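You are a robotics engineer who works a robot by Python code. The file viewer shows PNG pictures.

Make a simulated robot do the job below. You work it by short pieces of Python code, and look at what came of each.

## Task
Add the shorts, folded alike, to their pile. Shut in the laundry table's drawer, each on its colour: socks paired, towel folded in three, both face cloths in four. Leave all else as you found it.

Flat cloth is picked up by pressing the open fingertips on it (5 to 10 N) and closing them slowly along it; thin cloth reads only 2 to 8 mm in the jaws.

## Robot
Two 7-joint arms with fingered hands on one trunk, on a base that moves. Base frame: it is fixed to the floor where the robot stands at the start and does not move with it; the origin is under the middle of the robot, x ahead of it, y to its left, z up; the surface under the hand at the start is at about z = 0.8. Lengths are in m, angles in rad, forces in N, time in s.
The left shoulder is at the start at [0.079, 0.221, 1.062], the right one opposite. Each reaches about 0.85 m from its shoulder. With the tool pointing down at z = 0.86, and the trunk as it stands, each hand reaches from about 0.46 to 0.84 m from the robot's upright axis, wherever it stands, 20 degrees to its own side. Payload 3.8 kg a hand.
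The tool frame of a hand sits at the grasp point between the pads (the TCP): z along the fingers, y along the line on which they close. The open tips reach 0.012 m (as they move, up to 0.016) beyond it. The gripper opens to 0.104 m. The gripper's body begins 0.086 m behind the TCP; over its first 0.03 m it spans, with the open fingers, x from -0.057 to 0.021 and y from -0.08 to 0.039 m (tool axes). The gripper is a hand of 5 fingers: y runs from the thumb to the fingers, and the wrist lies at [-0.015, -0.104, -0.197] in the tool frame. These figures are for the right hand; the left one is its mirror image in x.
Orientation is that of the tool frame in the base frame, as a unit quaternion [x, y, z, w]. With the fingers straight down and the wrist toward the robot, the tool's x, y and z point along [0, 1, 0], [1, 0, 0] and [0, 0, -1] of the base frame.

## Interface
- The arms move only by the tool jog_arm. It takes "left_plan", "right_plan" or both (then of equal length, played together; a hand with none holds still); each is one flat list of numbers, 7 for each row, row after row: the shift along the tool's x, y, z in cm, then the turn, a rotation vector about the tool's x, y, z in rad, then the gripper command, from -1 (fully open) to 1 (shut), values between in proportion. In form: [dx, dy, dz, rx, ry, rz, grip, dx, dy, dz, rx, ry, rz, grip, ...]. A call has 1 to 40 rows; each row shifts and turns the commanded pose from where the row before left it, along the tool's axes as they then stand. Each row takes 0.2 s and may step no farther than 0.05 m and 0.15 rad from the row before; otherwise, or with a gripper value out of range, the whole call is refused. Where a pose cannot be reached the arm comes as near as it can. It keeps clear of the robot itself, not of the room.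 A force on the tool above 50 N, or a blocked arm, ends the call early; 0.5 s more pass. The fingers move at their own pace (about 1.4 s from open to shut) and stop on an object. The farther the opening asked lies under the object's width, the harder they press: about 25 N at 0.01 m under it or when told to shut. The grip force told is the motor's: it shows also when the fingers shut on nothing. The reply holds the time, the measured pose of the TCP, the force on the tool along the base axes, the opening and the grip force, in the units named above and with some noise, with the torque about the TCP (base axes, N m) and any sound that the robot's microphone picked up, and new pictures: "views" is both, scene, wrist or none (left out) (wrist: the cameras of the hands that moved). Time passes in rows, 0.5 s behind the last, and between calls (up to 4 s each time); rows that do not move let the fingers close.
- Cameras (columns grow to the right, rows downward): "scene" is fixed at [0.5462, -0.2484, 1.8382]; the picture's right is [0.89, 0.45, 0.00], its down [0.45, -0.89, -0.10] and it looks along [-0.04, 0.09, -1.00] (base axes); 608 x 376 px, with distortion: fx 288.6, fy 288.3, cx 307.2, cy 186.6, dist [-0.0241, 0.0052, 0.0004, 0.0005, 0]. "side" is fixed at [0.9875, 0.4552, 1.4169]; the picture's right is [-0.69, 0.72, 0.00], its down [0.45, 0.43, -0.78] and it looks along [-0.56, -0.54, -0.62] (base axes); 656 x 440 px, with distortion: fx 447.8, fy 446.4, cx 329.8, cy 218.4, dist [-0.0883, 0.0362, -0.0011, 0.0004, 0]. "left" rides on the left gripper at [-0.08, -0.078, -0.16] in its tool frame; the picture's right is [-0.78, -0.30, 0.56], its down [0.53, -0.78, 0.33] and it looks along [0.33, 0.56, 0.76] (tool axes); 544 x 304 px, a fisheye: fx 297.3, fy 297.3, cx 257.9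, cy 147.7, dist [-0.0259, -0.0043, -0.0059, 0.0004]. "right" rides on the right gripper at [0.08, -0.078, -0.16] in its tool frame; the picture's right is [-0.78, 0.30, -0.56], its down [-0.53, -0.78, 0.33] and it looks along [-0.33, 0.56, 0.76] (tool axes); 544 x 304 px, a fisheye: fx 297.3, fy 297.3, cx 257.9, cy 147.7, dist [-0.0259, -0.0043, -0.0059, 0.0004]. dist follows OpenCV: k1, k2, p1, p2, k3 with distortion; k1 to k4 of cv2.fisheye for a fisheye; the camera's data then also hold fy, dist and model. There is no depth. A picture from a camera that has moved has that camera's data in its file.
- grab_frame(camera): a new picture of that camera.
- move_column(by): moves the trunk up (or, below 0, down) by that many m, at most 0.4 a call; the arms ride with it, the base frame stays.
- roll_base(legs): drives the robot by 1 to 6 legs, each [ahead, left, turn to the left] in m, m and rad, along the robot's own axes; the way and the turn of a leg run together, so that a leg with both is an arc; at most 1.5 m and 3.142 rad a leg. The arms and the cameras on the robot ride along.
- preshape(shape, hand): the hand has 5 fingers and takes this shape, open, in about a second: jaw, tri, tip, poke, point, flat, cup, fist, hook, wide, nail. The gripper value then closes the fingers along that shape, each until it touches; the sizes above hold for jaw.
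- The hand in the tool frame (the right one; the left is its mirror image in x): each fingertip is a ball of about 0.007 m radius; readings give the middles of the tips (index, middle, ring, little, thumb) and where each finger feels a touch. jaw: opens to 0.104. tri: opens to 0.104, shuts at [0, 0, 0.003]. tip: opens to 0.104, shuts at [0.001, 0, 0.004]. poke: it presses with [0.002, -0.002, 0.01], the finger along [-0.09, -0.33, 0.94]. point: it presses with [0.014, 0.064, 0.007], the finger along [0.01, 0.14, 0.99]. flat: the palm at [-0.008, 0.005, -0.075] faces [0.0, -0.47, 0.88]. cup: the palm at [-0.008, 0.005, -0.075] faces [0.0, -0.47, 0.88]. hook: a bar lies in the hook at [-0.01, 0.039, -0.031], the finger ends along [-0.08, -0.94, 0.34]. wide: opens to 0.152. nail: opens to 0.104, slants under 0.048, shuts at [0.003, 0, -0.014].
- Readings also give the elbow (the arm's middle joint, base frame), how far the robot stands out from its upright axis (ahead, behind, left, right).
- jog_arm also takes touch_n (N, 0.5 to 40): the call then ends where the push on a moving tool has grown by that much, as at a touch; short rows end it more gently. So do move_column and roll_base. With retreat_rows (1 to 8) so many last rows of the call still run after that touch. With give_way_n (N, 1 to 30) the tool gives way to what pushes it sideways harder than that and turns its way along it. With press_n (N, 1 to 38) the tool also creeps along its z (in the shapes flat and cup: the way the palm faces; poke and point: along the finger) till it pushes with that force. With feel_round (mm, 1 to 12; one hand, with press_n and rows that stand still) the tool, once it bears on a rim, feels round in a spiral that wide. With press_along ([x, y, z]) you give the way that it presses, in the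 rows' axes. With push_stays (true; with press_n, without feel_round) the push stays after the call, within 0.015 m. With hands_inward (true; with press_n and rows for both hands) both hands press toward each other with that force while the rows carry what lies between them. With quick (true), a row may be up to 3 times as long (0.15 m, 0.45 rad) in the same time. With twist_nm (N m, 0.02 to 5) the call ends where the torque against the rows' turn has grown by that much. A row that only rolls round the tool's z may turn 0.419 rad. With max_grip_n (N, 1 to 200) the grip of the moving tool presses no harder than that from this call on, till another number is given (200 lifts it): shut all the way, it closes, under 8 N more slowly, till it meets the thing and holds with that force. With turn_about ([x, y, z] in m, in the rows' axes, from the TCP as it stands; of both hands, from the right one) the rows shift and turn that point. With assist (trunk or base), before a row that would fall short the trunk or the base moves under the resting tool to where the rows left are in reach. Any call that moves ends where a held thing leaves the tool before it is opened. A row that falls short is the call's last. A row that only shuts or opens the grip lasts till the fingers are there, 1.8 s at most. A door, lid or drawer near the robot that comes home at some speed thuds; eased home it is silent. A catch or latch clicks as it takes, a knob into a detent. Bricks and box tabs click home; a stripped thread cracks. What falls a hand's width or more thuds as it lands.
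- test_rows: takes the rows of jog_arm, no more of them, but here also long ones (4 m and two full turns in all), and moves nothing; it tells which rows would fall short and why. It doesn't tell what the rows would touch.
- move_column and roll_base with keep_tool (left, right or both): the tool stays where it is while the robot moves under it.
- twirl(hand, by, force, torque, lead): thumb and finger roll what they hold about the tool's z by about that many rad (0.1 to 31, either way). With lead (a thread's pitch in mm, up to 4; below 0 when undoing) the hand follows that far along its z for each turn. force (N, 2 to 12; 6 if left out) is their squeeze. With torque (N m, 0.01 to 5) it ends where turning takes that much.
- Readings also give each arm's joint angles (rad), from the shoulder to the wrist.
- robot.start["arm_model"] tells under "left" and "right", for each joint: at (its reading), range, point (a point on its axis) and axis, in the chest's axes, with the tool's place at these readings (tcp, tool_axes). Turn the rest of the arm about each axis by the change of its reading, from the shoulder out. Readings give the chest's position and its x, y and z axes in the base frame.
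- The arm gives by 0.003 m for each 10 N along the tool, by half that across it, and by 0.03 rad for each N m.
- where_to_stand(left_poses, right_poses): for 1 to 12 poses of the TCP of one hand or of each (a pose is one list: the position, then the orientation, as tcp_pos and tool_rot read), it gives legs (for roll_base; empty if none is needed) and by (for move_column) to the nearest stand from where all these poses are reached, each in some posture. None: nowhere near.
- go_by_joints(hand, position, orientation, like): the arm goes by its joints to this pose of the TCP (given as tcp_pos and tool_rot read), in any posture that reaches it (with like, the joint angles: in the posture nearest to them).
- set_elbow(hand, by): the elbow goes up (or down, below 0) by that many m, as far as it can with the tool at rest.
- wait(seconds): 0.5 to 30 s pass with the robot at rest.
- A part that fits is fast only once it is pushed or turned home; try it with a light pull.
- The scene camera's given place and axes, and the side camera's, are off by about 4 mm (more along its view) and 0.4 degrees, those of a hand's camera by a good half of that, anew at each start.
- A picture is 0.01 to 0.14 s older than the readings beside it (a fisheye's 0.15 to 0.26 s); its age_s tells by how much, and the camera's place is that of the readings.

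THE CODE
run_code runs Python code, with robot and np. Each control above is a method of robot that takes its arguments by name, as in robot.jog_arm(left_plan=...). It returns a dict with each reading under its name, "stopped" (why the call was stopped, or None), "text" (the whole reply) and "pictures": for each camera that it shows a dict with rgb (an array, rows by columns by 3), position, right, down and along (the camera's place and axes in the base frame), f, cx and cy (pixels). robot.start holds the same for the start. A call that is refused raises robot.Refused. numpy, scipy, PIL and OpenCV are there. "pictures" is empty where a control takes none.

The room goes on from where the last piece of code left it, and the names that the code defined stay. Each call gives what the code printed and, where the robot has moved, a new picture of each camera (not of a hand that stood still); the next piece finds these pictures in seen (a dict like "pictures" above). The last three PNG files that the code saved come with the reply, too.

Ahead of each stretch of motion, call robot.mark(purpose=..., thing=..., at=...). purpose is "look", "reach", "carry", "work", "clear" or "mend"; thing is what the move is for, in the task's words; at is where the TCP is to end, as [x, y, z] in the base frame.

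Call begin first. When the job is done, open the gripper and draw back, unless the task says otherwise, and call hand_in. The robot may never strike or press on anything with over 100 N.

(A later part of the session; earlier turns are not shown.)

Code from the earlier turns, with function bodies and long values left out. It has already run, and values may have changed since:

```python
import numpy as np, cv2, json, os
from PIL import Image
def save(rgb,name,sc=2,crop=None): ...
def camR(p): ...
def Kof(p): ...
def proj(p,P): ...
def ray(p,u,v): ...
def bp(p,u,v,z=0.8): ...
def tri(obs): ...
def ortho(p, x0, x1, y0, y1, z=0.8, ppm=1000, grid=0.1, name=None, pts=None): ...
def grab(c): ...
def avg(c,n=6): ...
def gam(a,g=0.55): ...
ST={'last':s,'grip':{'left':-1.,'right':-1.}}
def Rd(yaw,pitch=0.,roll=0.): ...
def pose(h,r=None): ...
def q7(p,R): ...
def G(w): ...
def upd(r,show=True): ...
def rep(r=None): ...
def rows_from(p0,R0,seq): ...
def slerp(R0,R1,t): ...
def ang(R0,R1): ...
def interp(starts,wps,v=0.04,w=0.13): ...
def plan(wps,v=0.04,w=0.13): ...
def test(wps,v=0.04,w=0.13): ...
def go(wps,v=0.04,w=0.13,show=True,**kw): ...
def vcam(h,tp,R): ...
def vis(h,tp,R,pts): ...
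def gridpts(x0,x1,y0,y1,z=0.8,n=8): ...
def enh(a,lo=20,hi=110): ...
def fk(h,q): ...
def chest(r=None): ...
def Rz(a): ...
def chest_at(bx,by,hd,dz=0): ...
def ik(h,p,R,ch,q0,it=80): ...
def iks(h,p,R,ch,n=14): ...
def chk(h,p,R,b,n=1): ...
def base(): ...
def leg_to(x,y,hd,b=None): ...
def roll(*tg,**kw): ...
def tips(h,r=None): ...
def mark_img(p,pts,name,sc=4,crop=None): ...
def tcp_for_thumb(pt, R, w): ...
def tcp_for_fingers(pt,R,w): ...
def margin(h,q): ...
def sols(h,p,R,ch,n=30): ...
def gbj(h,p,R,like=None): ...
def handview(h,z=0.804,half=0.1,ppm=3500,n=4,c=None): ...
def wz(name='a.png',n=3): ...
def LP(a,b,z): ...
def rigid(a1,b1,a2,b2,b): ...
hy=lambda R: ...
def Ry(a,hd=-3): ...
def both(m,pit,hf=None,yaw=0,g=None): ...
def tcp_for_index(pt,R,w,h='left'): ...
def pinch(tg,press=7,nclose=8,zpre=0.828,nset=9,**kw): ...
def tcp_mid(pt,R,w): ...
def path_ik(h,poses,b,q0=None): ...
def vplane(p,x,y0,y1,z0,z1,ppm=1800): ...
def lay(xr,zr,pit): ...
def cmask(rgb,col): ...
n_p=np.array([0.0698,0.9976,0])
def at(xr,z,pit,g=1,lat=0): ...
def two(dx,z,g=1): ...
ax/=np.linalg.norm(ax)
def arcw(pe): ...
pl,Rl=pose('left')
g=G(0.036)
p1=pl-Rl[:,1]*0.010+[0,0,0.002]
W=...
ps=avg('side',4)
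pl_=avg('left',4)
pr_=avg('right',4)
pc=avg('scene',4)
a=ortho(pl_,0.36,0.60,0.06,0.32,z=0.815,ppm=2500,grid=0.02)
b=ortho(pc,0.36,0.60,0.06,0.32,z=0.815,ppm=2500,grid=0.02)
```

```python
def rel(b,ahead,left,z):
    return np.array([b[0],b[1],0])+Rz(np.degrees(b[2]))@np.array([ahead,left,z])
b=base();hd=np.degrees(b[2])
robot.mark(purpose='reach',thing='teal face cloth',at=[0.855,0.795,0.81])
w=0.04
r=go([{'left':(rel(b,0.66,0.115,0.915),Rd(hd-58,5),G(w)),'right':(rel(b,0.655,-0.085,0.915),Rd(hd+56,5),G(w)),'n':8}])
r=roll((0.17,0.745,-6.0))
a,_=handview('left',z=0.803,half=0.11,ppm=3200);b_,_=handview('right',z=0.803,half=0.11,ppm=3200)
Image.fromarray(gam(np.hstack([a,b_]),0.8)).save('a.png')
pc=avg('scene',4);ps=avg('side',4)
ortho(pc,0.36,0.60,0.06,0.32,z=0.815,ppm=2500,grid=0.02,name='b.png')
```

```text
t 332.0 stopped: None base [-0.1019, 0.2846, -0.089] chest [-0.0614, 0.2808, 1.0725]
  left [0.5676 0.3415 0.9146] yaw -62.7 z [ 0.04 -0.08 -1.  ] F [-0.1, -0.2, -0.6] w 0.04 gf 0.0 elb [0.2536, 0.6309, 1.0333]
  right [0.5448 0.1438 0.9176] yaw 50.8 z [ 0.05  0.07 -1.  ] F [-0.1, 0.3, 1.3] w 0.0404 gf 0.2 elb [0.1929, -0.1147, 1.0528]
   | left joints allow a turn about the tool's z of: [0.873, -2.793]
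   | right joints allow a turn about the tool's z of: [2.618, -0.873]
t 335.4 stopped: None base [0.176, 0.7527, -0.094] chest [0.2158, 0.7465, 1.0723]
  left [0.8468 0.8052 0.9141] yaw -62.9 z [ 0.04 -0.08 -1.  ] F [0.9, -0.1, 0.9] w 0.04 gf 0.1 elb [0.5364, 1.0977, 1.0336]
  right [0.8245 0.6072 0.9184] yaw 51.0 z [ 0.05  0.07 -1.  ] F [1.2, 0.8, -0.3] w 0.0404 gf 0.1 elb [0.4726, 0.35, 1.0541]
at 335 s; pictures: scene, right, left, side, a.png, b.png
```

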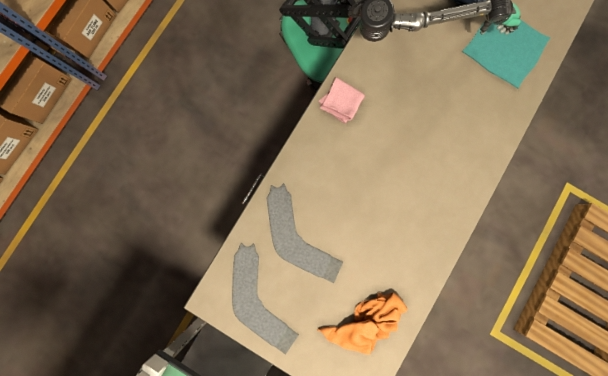

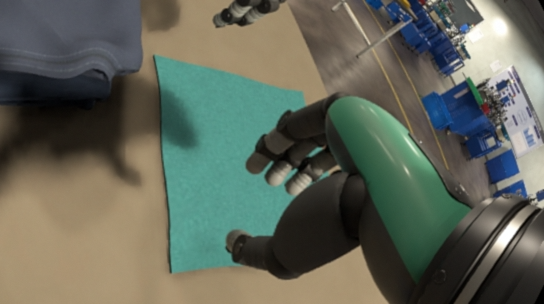

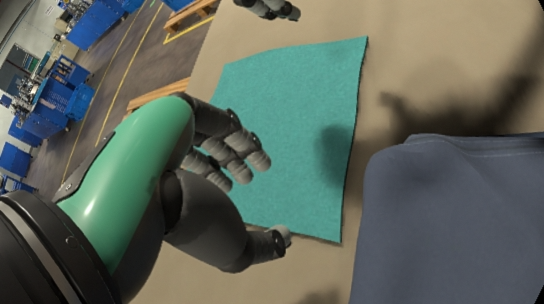

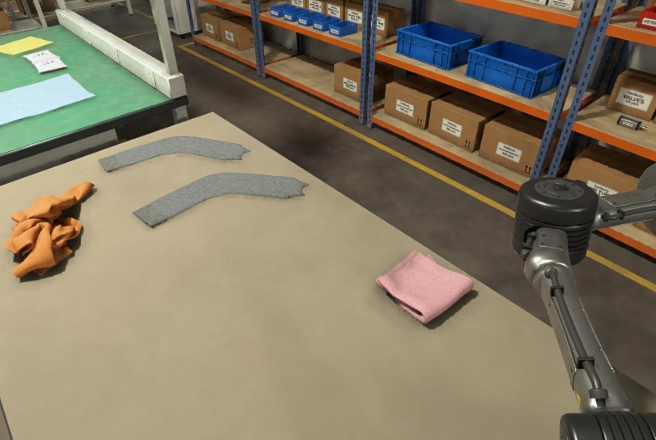

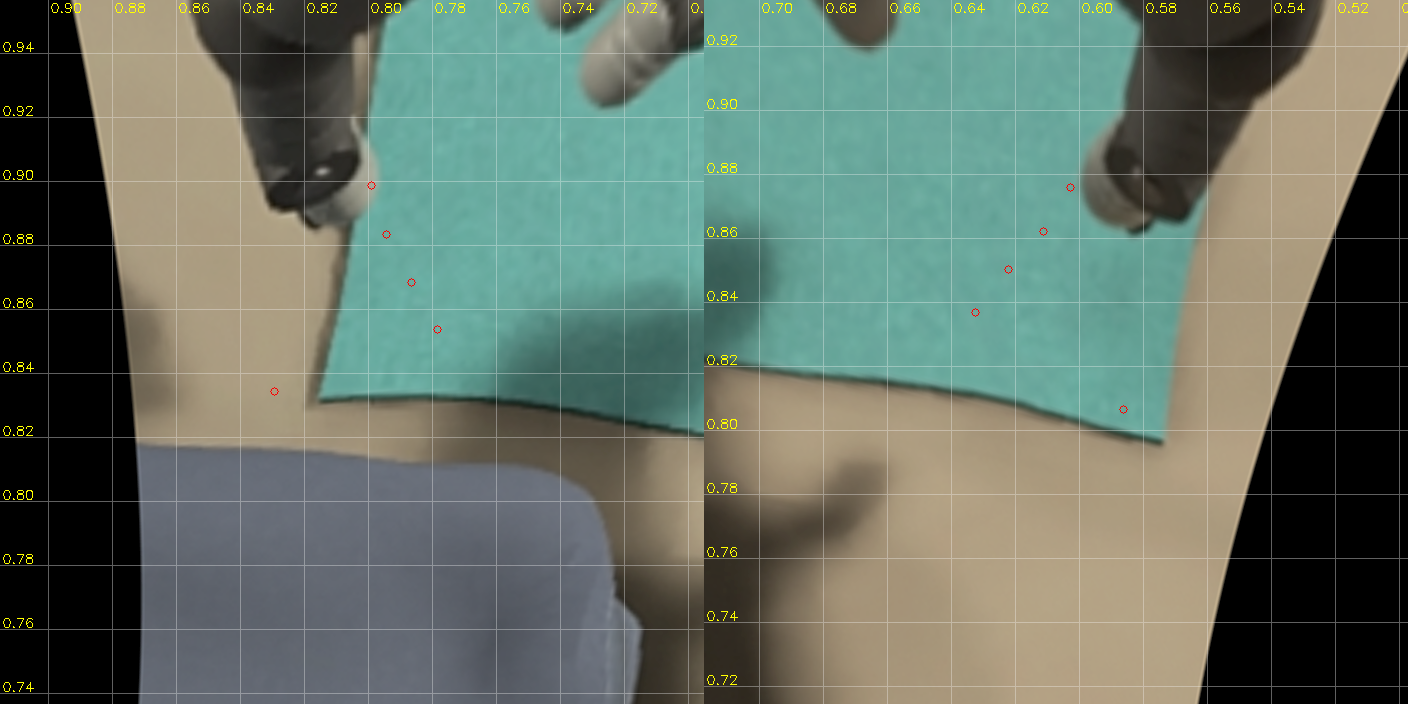

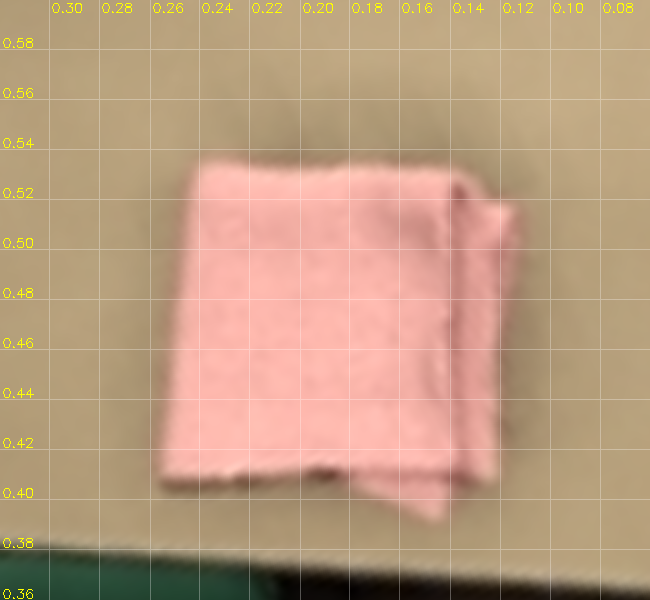

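```python
RL=Rd(-66,5);RR=Rd(51,5);w=0.04
tl=tcp_for_thumb([0.8415,0.8235,0.83],RL,w);tr=tcp_for_thumb([0.8035,0.562,0.83],RR,w)
r=go([{'left':(np.array([tl[0],tl[1],0.865]),RL,G(w)),'right':(np.array([tr[0],tr[1],0.865]),RR,G(w)),'n':2},{'left':(np.array([tl[0],tl[1],0.833]),RL,G(w)),'right':(np.array([tr[0],tr[1],0.833]),RR,G(w)),'n':2}])
print(tips('left')[4],tips('right')[4])
el=np.array([0.8415,0.8235])-tips('left')[4][:2];er=np.array([0.8035,0.562])-tips('right')[4][:2]
pl,_=pose('left');pr,_=pose('right')
r=pinch({'left':(pl[:2]+el*0.7,RL,0.006),'right':(pr[:2]+er*0.7,RR,0.006)},press=7,nclose=7,zpre=0.82,nset=6,max_grip_n=15)
wz('a.png')
```

```text
t 336.8 stopped: None base [0.1758, 0.7525, -0.094] chest [0.2167, 0.7466, 1.0739]
  left [0.8513 0.7993 0.831 ] yaw -66.0 z [ 0.03 -0.08 -1.  ] F [-0.1, 0.9, -0.3] w 0.04 gf 0.0 elb [0.5329, 1.0847, 0.996]
  right [0.8198 0.5858 0.8323] yaw 50.8 z [ 0.05  0.07 -1.  ] F [0.2, -0.2, -0.5] w 0.0404 gf 0.1 elb [0.4576, 0.3356, 1.0157]
   | left joints allow a turn about the tool's z of: [0.698, -2.793]
   | right joints allow a turn about the tool's z of: [2.793, -0.873]
[0.8402 0.8242 0.8256] [0.8018 0.5648 0.8272]
pressed {'left': (array([0.8533, 0.7969, 0.8139]), [1.2, 0.9, 6.6], [0.17, 0.13, 0.0]), 'right': (array([0.8207, 0.5839, 0.8143]), [-0.3, -1.1, 8.6], [-0.19, 0.16, 0.06])} None
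t 342.6 stopped: None base [0.1758, 0.7525, -0.094] chest [0.2147, 0.7454, 1.0728]
  left [0.8547 0.7909 0.8122] yaw -66.0 z [ 0.04 -0.08 -1.  ] F [1.4, -1.6, 7.0] w 0.0139 gf 15.0 elb [0.5356, 1.0725, 0.9889]
  right [0.8258 0.5898 0.8114] yaw 50.9 z [ 0.06  0.07 -1.  ] F [-0.6, 1.0, 6.5] w 0.0137 gf 15.1 elb [0.4609, 0.3461, 1.0027]
   | left joints allow a turn about the tool's z of: [0.524, -2.618]
   | right joints allow a turn about the tool's z of: [2.793, -0.873]
at 343 s; pictures: scene, right, left, side, a.png
```

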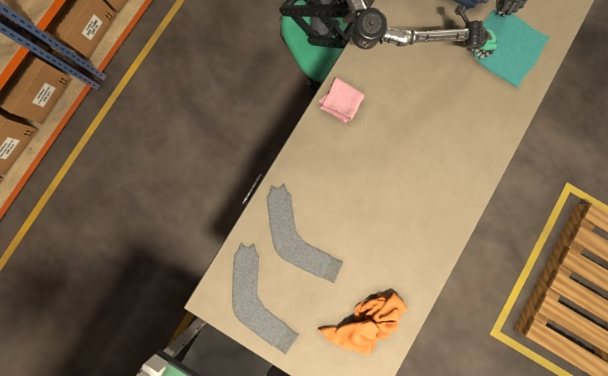

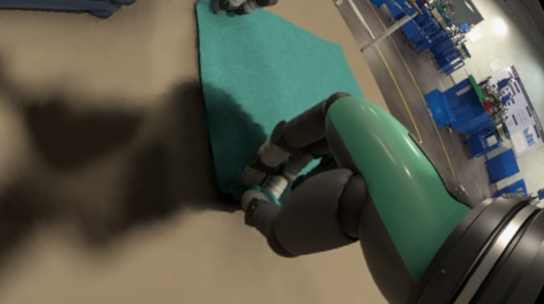

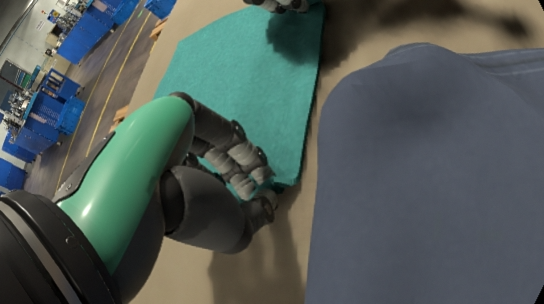

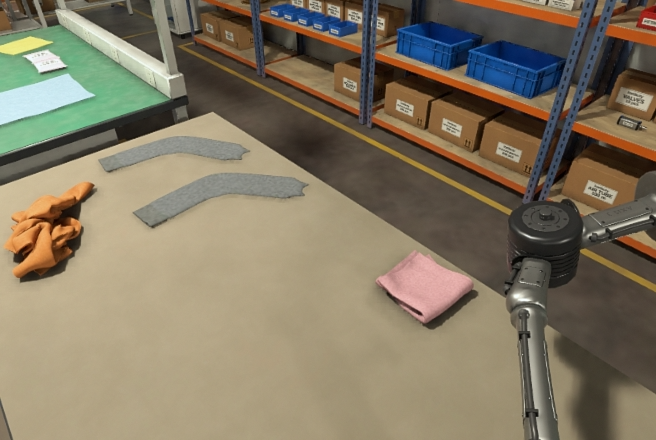

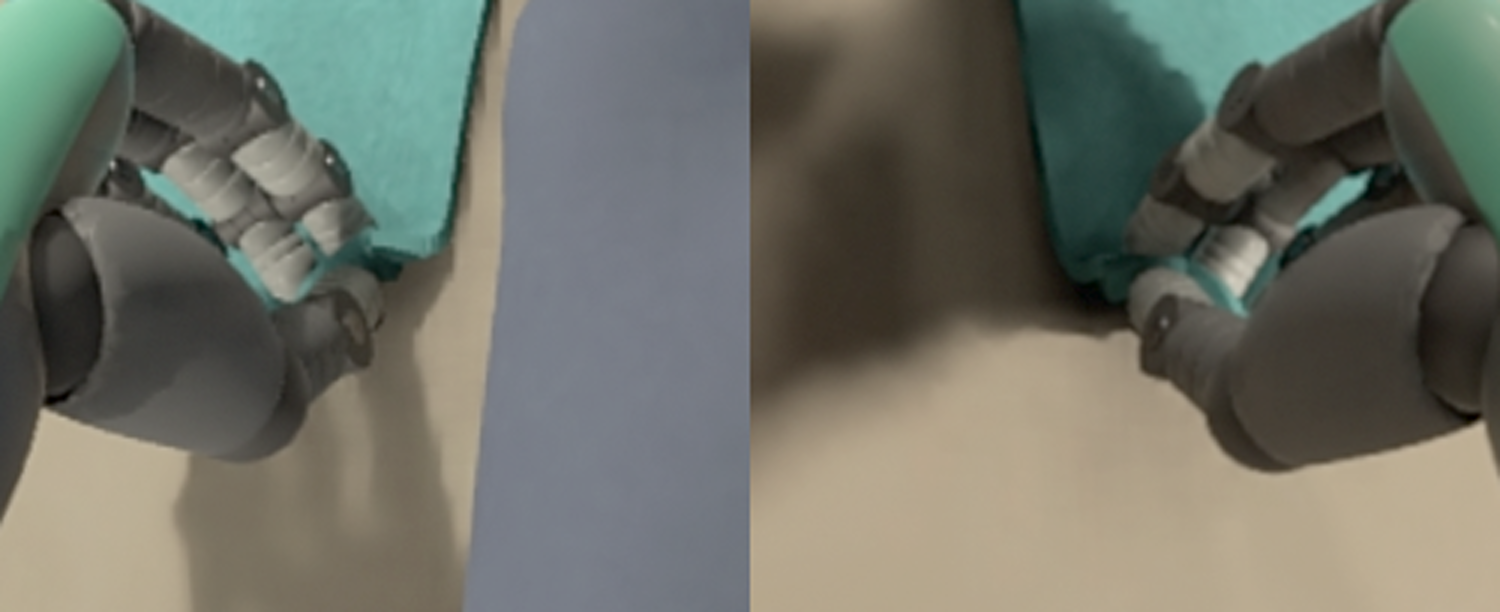

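```python
pl,_=pose('left');pr,_=pose('right')
mid0=(pl+pr)/2; half=(pl-pr)/2; half[2]=0; print(mid0,half,np.degrees(np.arctan2(half[0],half[1])))
robot.mark(purpose='carry',thing='teal face cloth to a free place for folding',at=[0.47,0.545,1.1])
W=[{**both(mid0+[0.002,0,0.015],0,g=1),'n':2},{**both(mid0+[0.012,0,0.06],0,g=1),'n':2},{**both(mid0+[0.015,0,0.165],6,g=1,yaw=1),'n':3},{**both([0.81,0.695,1.085],15,g=1,yaw=2),'n':4},{**both([0.725,0.70,1.105],17,g=1,yaw=2.8),'n':3}]
r=go(W)
print(cmask(avg('scene',2)['rgb'],'teal').sum())
if not r['stopped'] and min(ST['last']['left_gripper_width'] if 'left_gripper_width' in ST['last'] else 1,1)>0:
    pass
pl_=avg('left',2);pr_=avg('right',2)
save(gam(np.hstack([pl_['rgb'],pr_['rgb']]),0.7),'b.png',1.6)
```

```text
[0.8402 0.6904 0.8118] [0.0145 0.1006 0.    ] 8.177961827513071
t 346.6 stopped: None base [0.1758, 0.7525, -0.094] chest [0.216, 0.7473, 1.0725]
  left [0.7372 0.8028 1.099 ] yaw -65.6 z [ 0.32 -0.07 -0.94] F [-0.2, -0.6, -0.8] w 0.0102 gf 14.5 elb [0.497, 1.1529, 1.0875]
  right [0.717  0.5992 1.104 ] yaw 56.3 z [ 0.33  0.07 -0.94] F [0.2, 0.0, 0.5] w 0.012 gf 14.9 elb [0.4076, 0.286, 1.1051]
   | left joints allow a turn about the tool's z of: [2.618, -3.491]
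   | right joints allow a turn about the tool's z of: [3.491, -2.618]
141
at 347 s; pictures: scene, right, left, side, b.png
```

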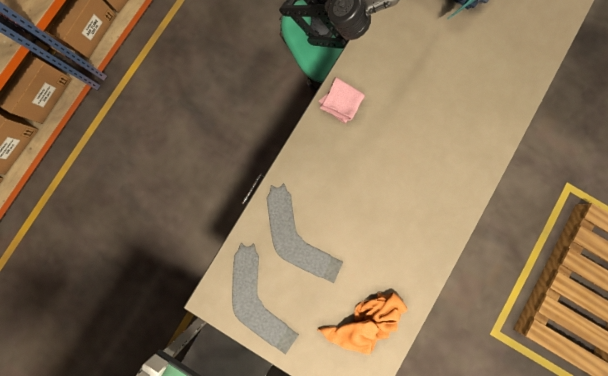

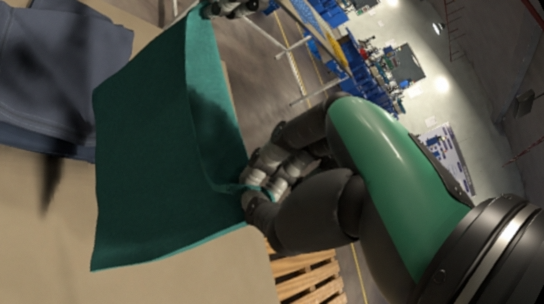

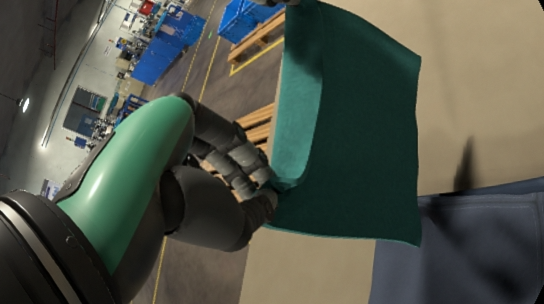

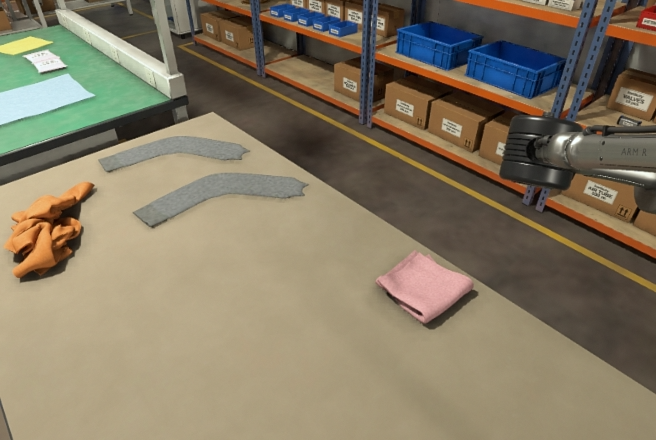

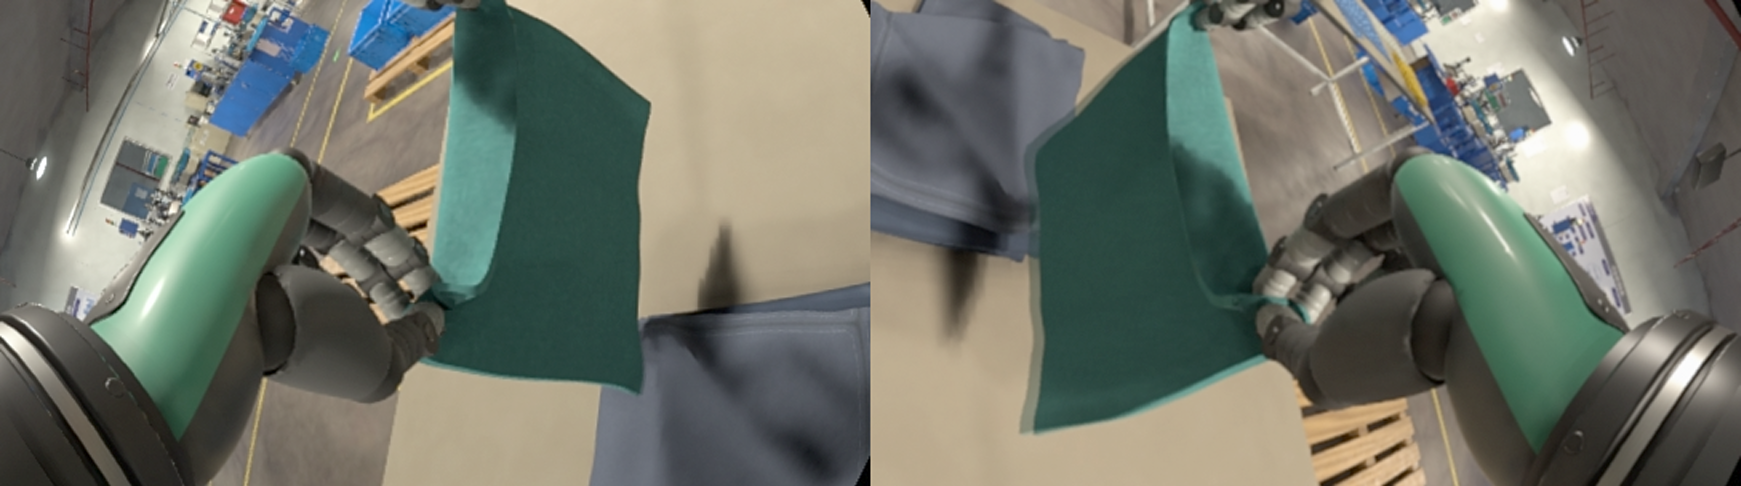

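```python
r=roll((-0.092,0.488,-4.0))
pl,_=pose('left');pr,_=pose('right');m0=(pl+pr)/2;print(m0)
RL=Rz(4)@RL;RR=Rz(4)@RR
half=n_p*0.107
robot.mark(purpose='work',thing='teal face cloth: first fold',at=[0.48,0.55,0.83])
pts=[(0.0,1.03,12,3),(0.035,0.99,8,2),(0.08,0.953,4,2),(0.118,0.922,0,2)]
r=go([{**at(*q[:3]),'n':q[3]} for q in pts])
ps=avg('side',3);pc=avg('scene',3);pl_=avg('left',3);pr_=avg('right',3)
a=ortho(pl_,0.38,0.68,0.28,0.62,z=0.803,ppm=2400,grid=0.02);b=ortho(pr_,0.38,0.68,0.28,0.62,z=0.803,ppm=2400,grid=0.02)
Image.fromarray(gam(np.hstack([a,b]),0.8)).save('a.png')
```

```text
t 352.5 stopped: None base [-0.0913, 0.4807, -0.055] chest [-0.0489, 0.479, 1.0727]
  left [0.4698 0.5545 1.0992] yaw -63.7 z [ 0.32 -0.06 -0.94] F [0.1, -0.1, 0.2] w 0.0102 gf 14.9 elb [0.2202, 0.8947, 1.0928]
  right [0.46   0.3509 1.1033] yaw 58.2 z [ 0.33  0.08 -0.94] F [0.4, 0.8, -1.0] w 0.012 gf 14.8 elb [0.16, 0.0283, 1.1017]
[0.4649 0.4527 1.1012]
t 354.9 stopped: None base [-0.0913, 0.4808, -0.055] chest [-0.0482, 0.4801, 1.0731]
  left [0.5922 0.5491 0.9194] yaw -62.2 z [ 0.04 -0.08 -1.  ] F [-1.3, -0.4, 0.0] w 0.0101 gf 14.8 elb [0.269, 0.8183, 1.0349]
  right [0.5742 0.3359 0.9236] yaw 55.0 z [ 0.05  0.08 -1.  ] F [0.4, 0.7, 0.2] w 0.012 gf 14.4 elb [0.2231, 0.0952, 1.0452]
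   | left joints allow a turn about the tool's z of: [0.698, -2.618]
   | right joints allow a turn about the tool's z of: [2.618, -0.698]
at 355 s; pictures: scene, right, left, side, a.png
```

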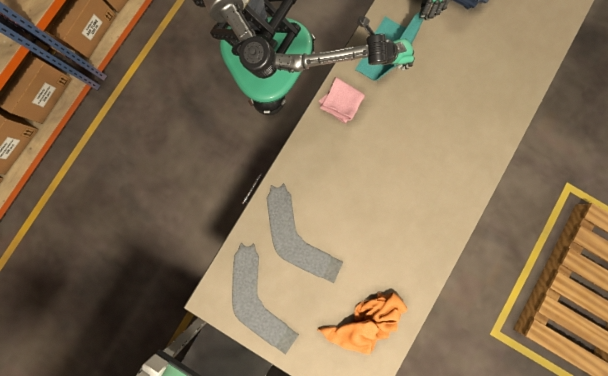

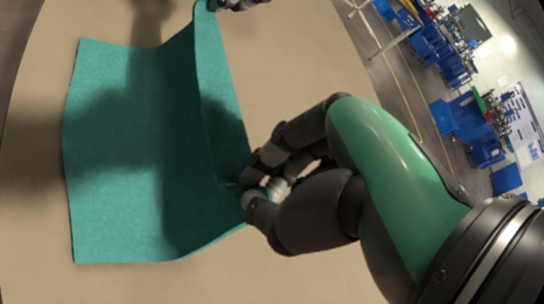

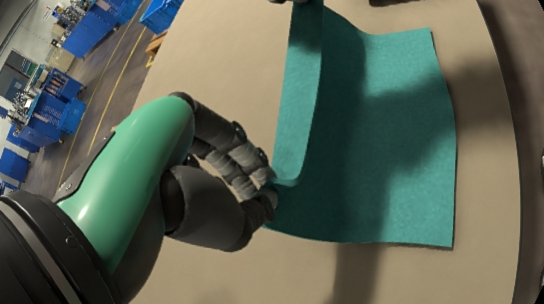

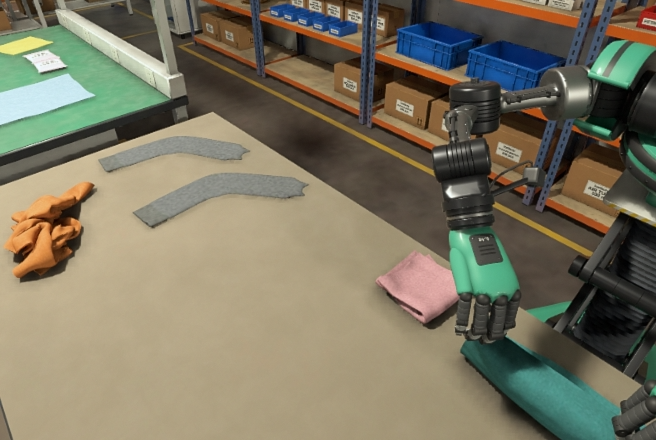

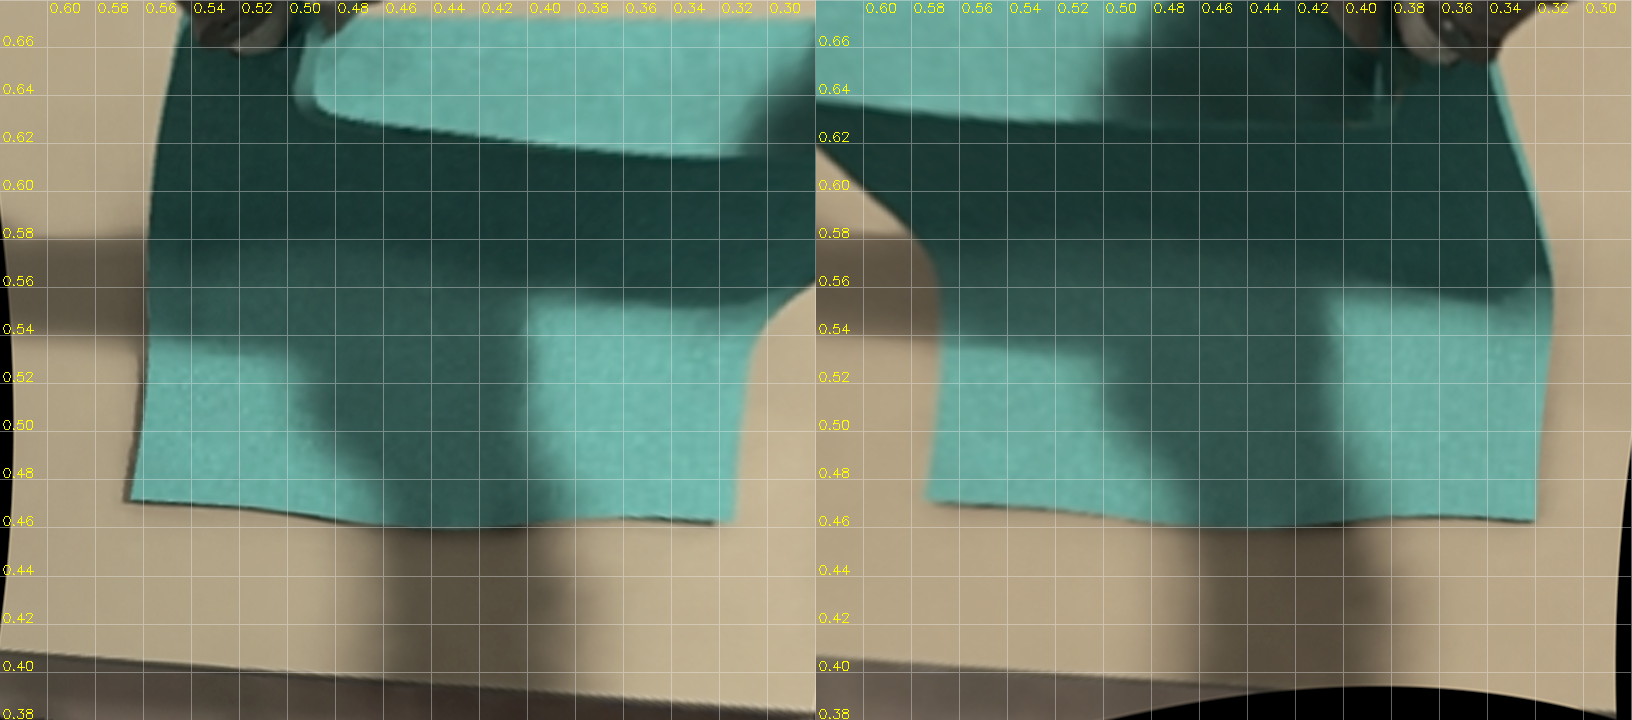

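```python
EL=np.array([0.493,0.551,0.823]);ER=np.array([0.483,0.337,0.823])
r=go([{**two(0.06,0.90),'n':2},{**two(0.022,0.868),'n':2},{**two(0.004,0.84),'n':2},{**two(0.0,0.823),'n':2}])
ps=avg('side',3);pc=avg('scene',3);pl_=avg('left',3);pr_=avg('right',3)
a=ortho(pl_,0.40,0.64,0.28,0.62,z=0.807,ppm=2400,grid=0.02);b=ortho(pr_,0.40,0.64,0.28,0.62,z=0.807,ppm=2400,grid=0.02)
Image.fromarray(gam(np.hstack([a,b]),0.7)).save('a.png')
```

```text
t 357.8 stopped: None base [-0.0913, 0.4808, -0.055] chest [-0.0481, 0.4795, 1.0727]
  left [0.4925 0.551  0.8237] yaw -61.5 z [ 0.05 -0.08 -1.  ] F [-0.4, -0.4, 0.9] w 0.0101 gf 14.5 elb [0.2097, 0.8935, 0.9932]
  right [0.4842 0.3395 0.8228] yaw 55.1 z [ 0.05  0.07 -1.  ] F [-0.3, 0.7, 0.4] w 0.012 gf 15.7 elb [0.1626, 0.0354, 1.0094]
   | left joints allow a turn about the tool's z of: [2.618, -3.142]
   | right joints allow a turn about the tool's z of: [3.142, -2.618]
at 358 s; pictures: scene, right, left, side, a.png
```

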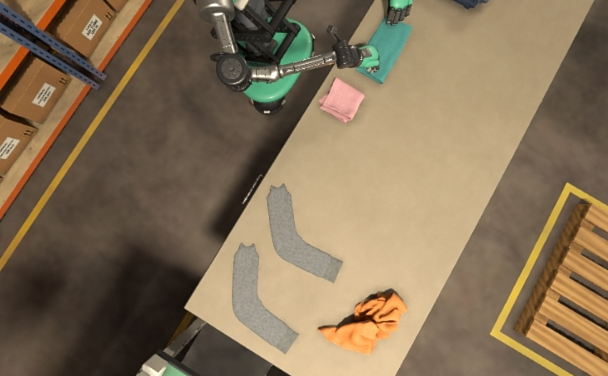

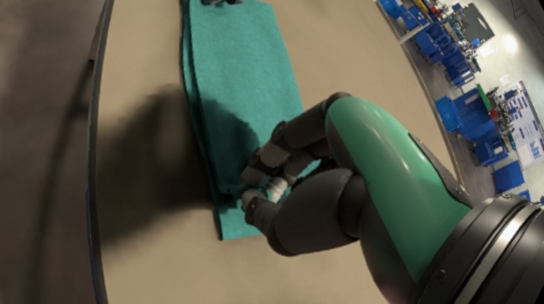

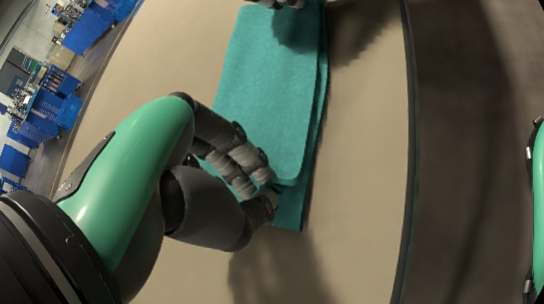

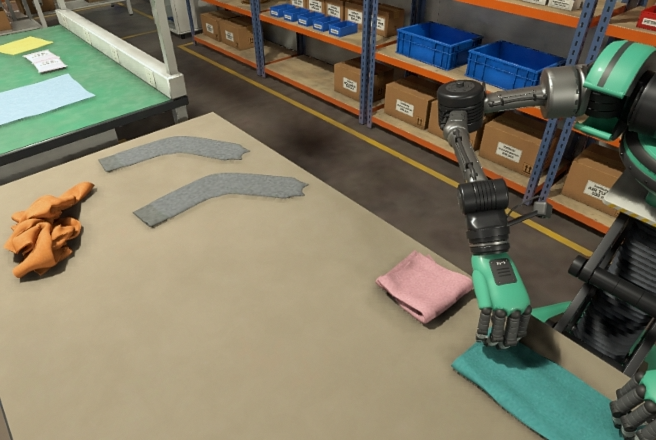

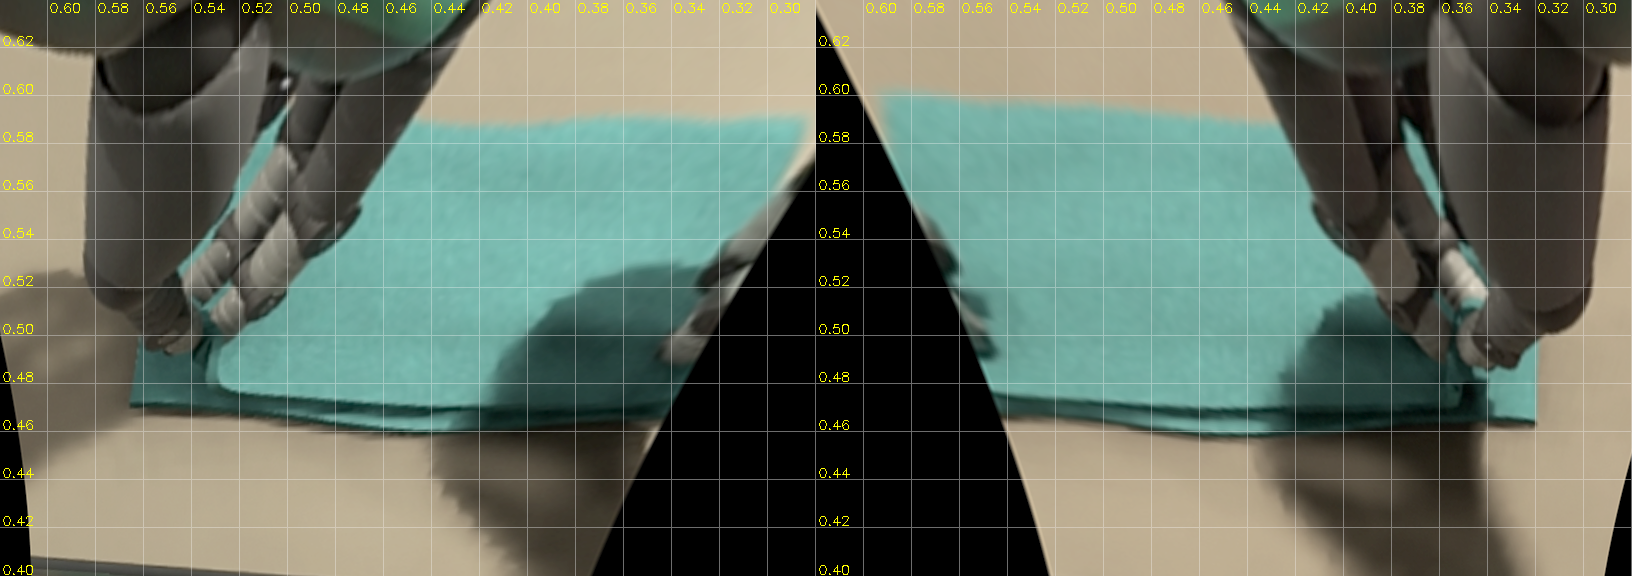

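```python
robot.mark(purpose='clear',thing='teal face cloth',at=[0.515,0.55,0.86])
pl,_=pose('left');pr,_=pose('right');g=G(0.04)
RL2=Rd(-93,7);w=0.045
tl=tcp_for_thumb([0.518,0.577,0.83],RL2,w)
W=[{'left':(pl-hy(RL)*0.011+[-0.001,0,0.002],RL,g),'right':(pr-hy(RR)*0.011+[-0.001,0,0.002],RR,g),'n':4},
   {'left':(pl-hy(RL)*0.014+[0,0,0.04],RL,g),'right':(pr-hy(RR)*0.014+[0,0,0.045],RR,g),'n':3},
   {'left':(np.array([tl[0],tl[1],0.858]),RL2,G(w)),'right':(np.array([0.49,0.235,0.90]),Rd(40,0),g),'n':4}]
r=go(W)
ps=avg('side',3);pc=avg('scene',3);pl_=avg('left',3);pr_=avg('right',3)
a=ortho(pl_,0.40,0.64,0.28,0.62,z=0.807,ppm=2400,grid=0.02,pts=tips('left'));b=ortho(pr_,0.40,0.64,0.28,0.62,z=0.807,ppm=2400,grid=0.02)
Image.fromarray(gam(np.hstack([a,b]),0.7)).save('a.png')
save(gam(ps['rgb'],0.7),'b.png',4,(420,290,656,440))
```

```text
t 361.3 stopped: None base [-0.0913, 0.4808, -0.055] chest [-0.0482, 0.4794, 1.074]
  left [0.5153 0.5489 0.8576] yaw -93.3 z [-0.01 -0.12 -0.99] F [0.7, 0.3, 0.4] w 0.0442 gf 0.1 elb [0.2508, 0.8378, 0.9958]
  right [0.4901 0.2356 0.9   ] yaw 40.1 z [ 0.  0. -1.] F [-0.2, 0.0, -0.2] w 0.0404 gf 0.1 elb [0.1329, 0.0058, 1.05]
   | left joints allow a turn about the tool's z of: [1.047, -4.014]
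   | right joints allow a turn about the tool's z of: [3.491, -1.745]
at 361 s; pictures: scene, right, left, side, a.png, b.png
```

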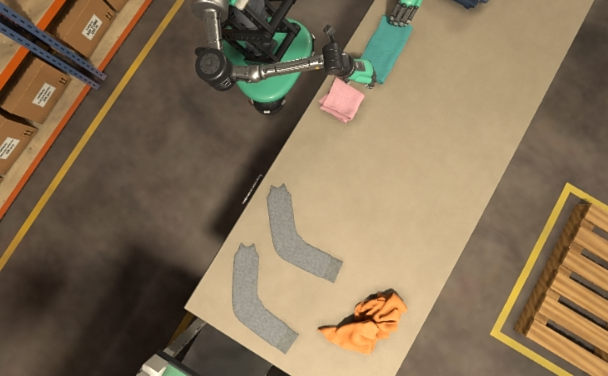

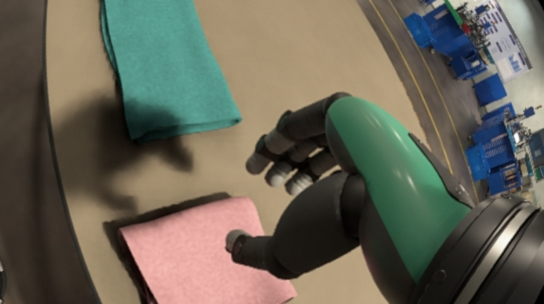

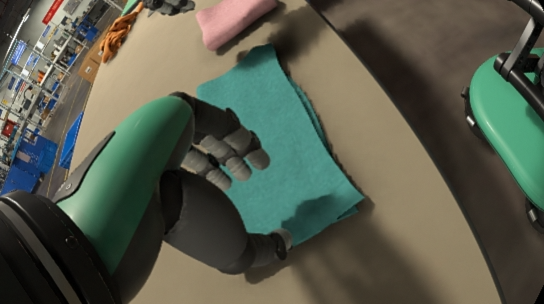

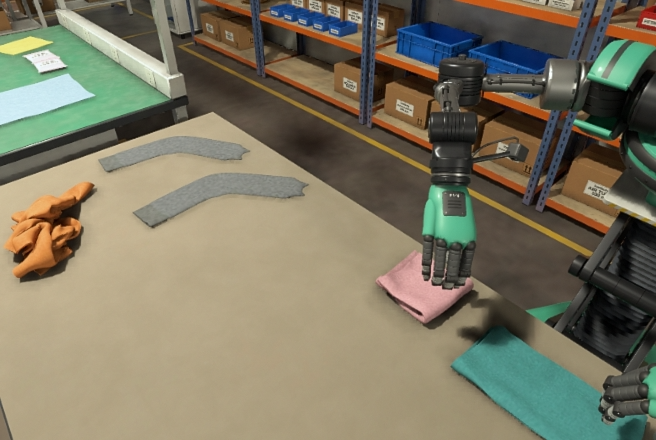

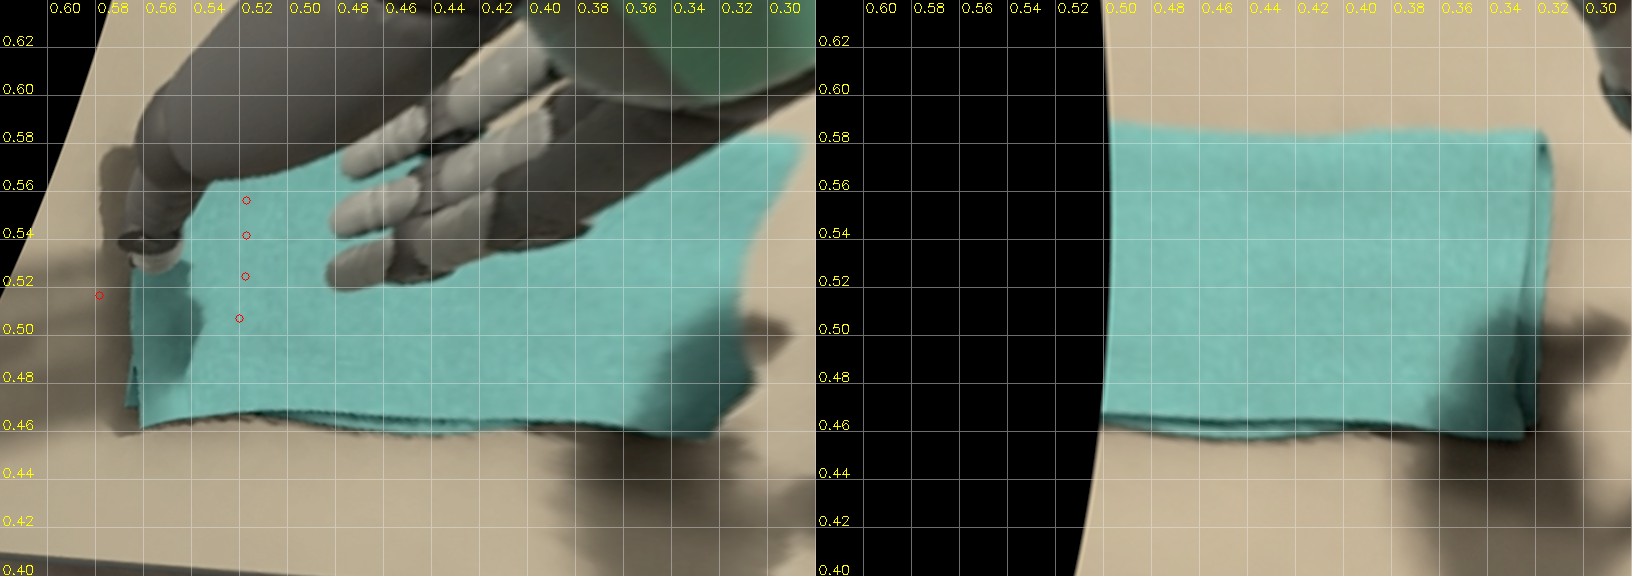

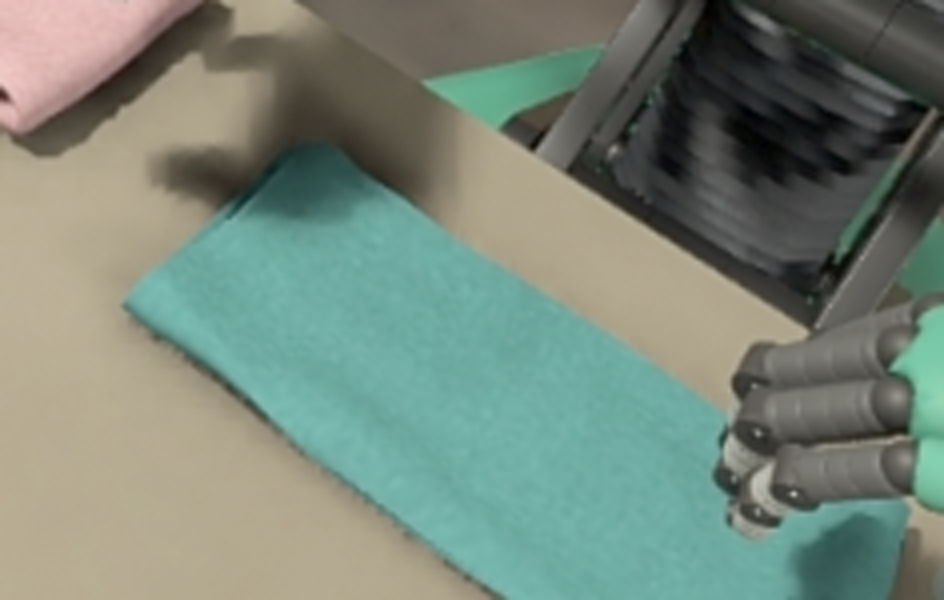

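```python
RL=RL2
pl,_=pose('left')
robot.mark(purpose='reach',thing='teal face cloth, left end',at=[0.516,0.545,0.815])
r=go([{'left':(np.array([pl[0]+0.001,pl[1]-0.002,0.835]),RL,G(0.045)),'n':1}],show=False)
r=pinch({'left':((pl[0]+0.001,pl[1]-0.002),RL,0.006)},press=7,nclose=7,zpre=0.821,nset=6,max_grip_n=15)
wz('a.png')
```

```text
pressed {'left': (array([0.5189, 0.5434, 0.8161]), [-0.5, 0.7, 6.6], [0.2, 0.0, 0.02])} None
t 367.2 stopped: None base [-0.0913, 0.4808, -0.055] chest [-0.0487, 0.4793, 1.0744]
  left [0.5178 0.538  0.8141] yaw -93.4 z [ 0.   -0.13 -0.99] F [-1.6, 0.1, 8.5] w 0.0147 gf 15.0 elb [0.2529, 0.8254, 0.9795]
  right [0.4885 0.2348 0.8984] yaw 40.1 z [ 0.  0. -1.] F [-0.5, -0.1, 0.0] w 0.0404 gf 0.0 elb [0.1329, 0.0058, 1.05]
   | left joints allow a turn about the tool's z of: [0.873, -4.014]
at 367 s; pictures: scene, left, side, a.png
```

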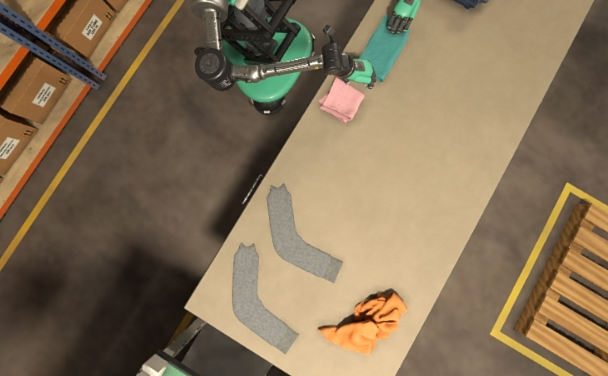

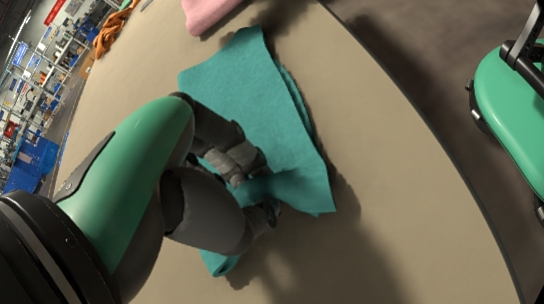

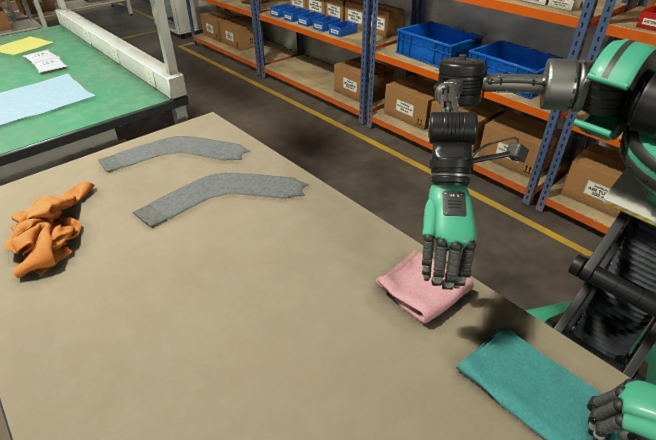

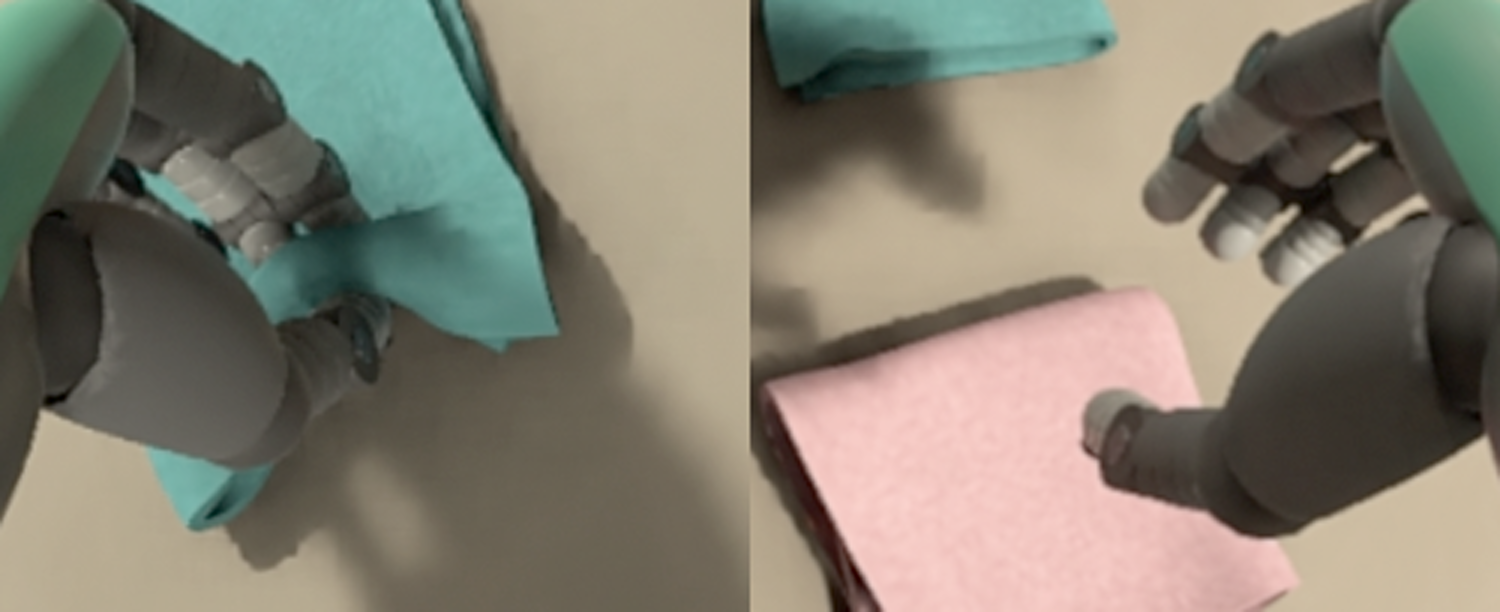

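```python
pl_=avg('left',3);pr_=avg('right',3)
a=ortho(pl_,0.42,0.62,0.29,0.60,z=0.805,ppm=2600,grid=0.02,pts=tips('left'));b=ortho(pr_,0.42,0.62,0.29,0.60,z=0.805,ppm=2600,grid=0.02)
Image.fromarray(gam(np.hstack([a,b]),0.7)).save('a.png')
```

```text
at 367 s; pictures: a.png
```

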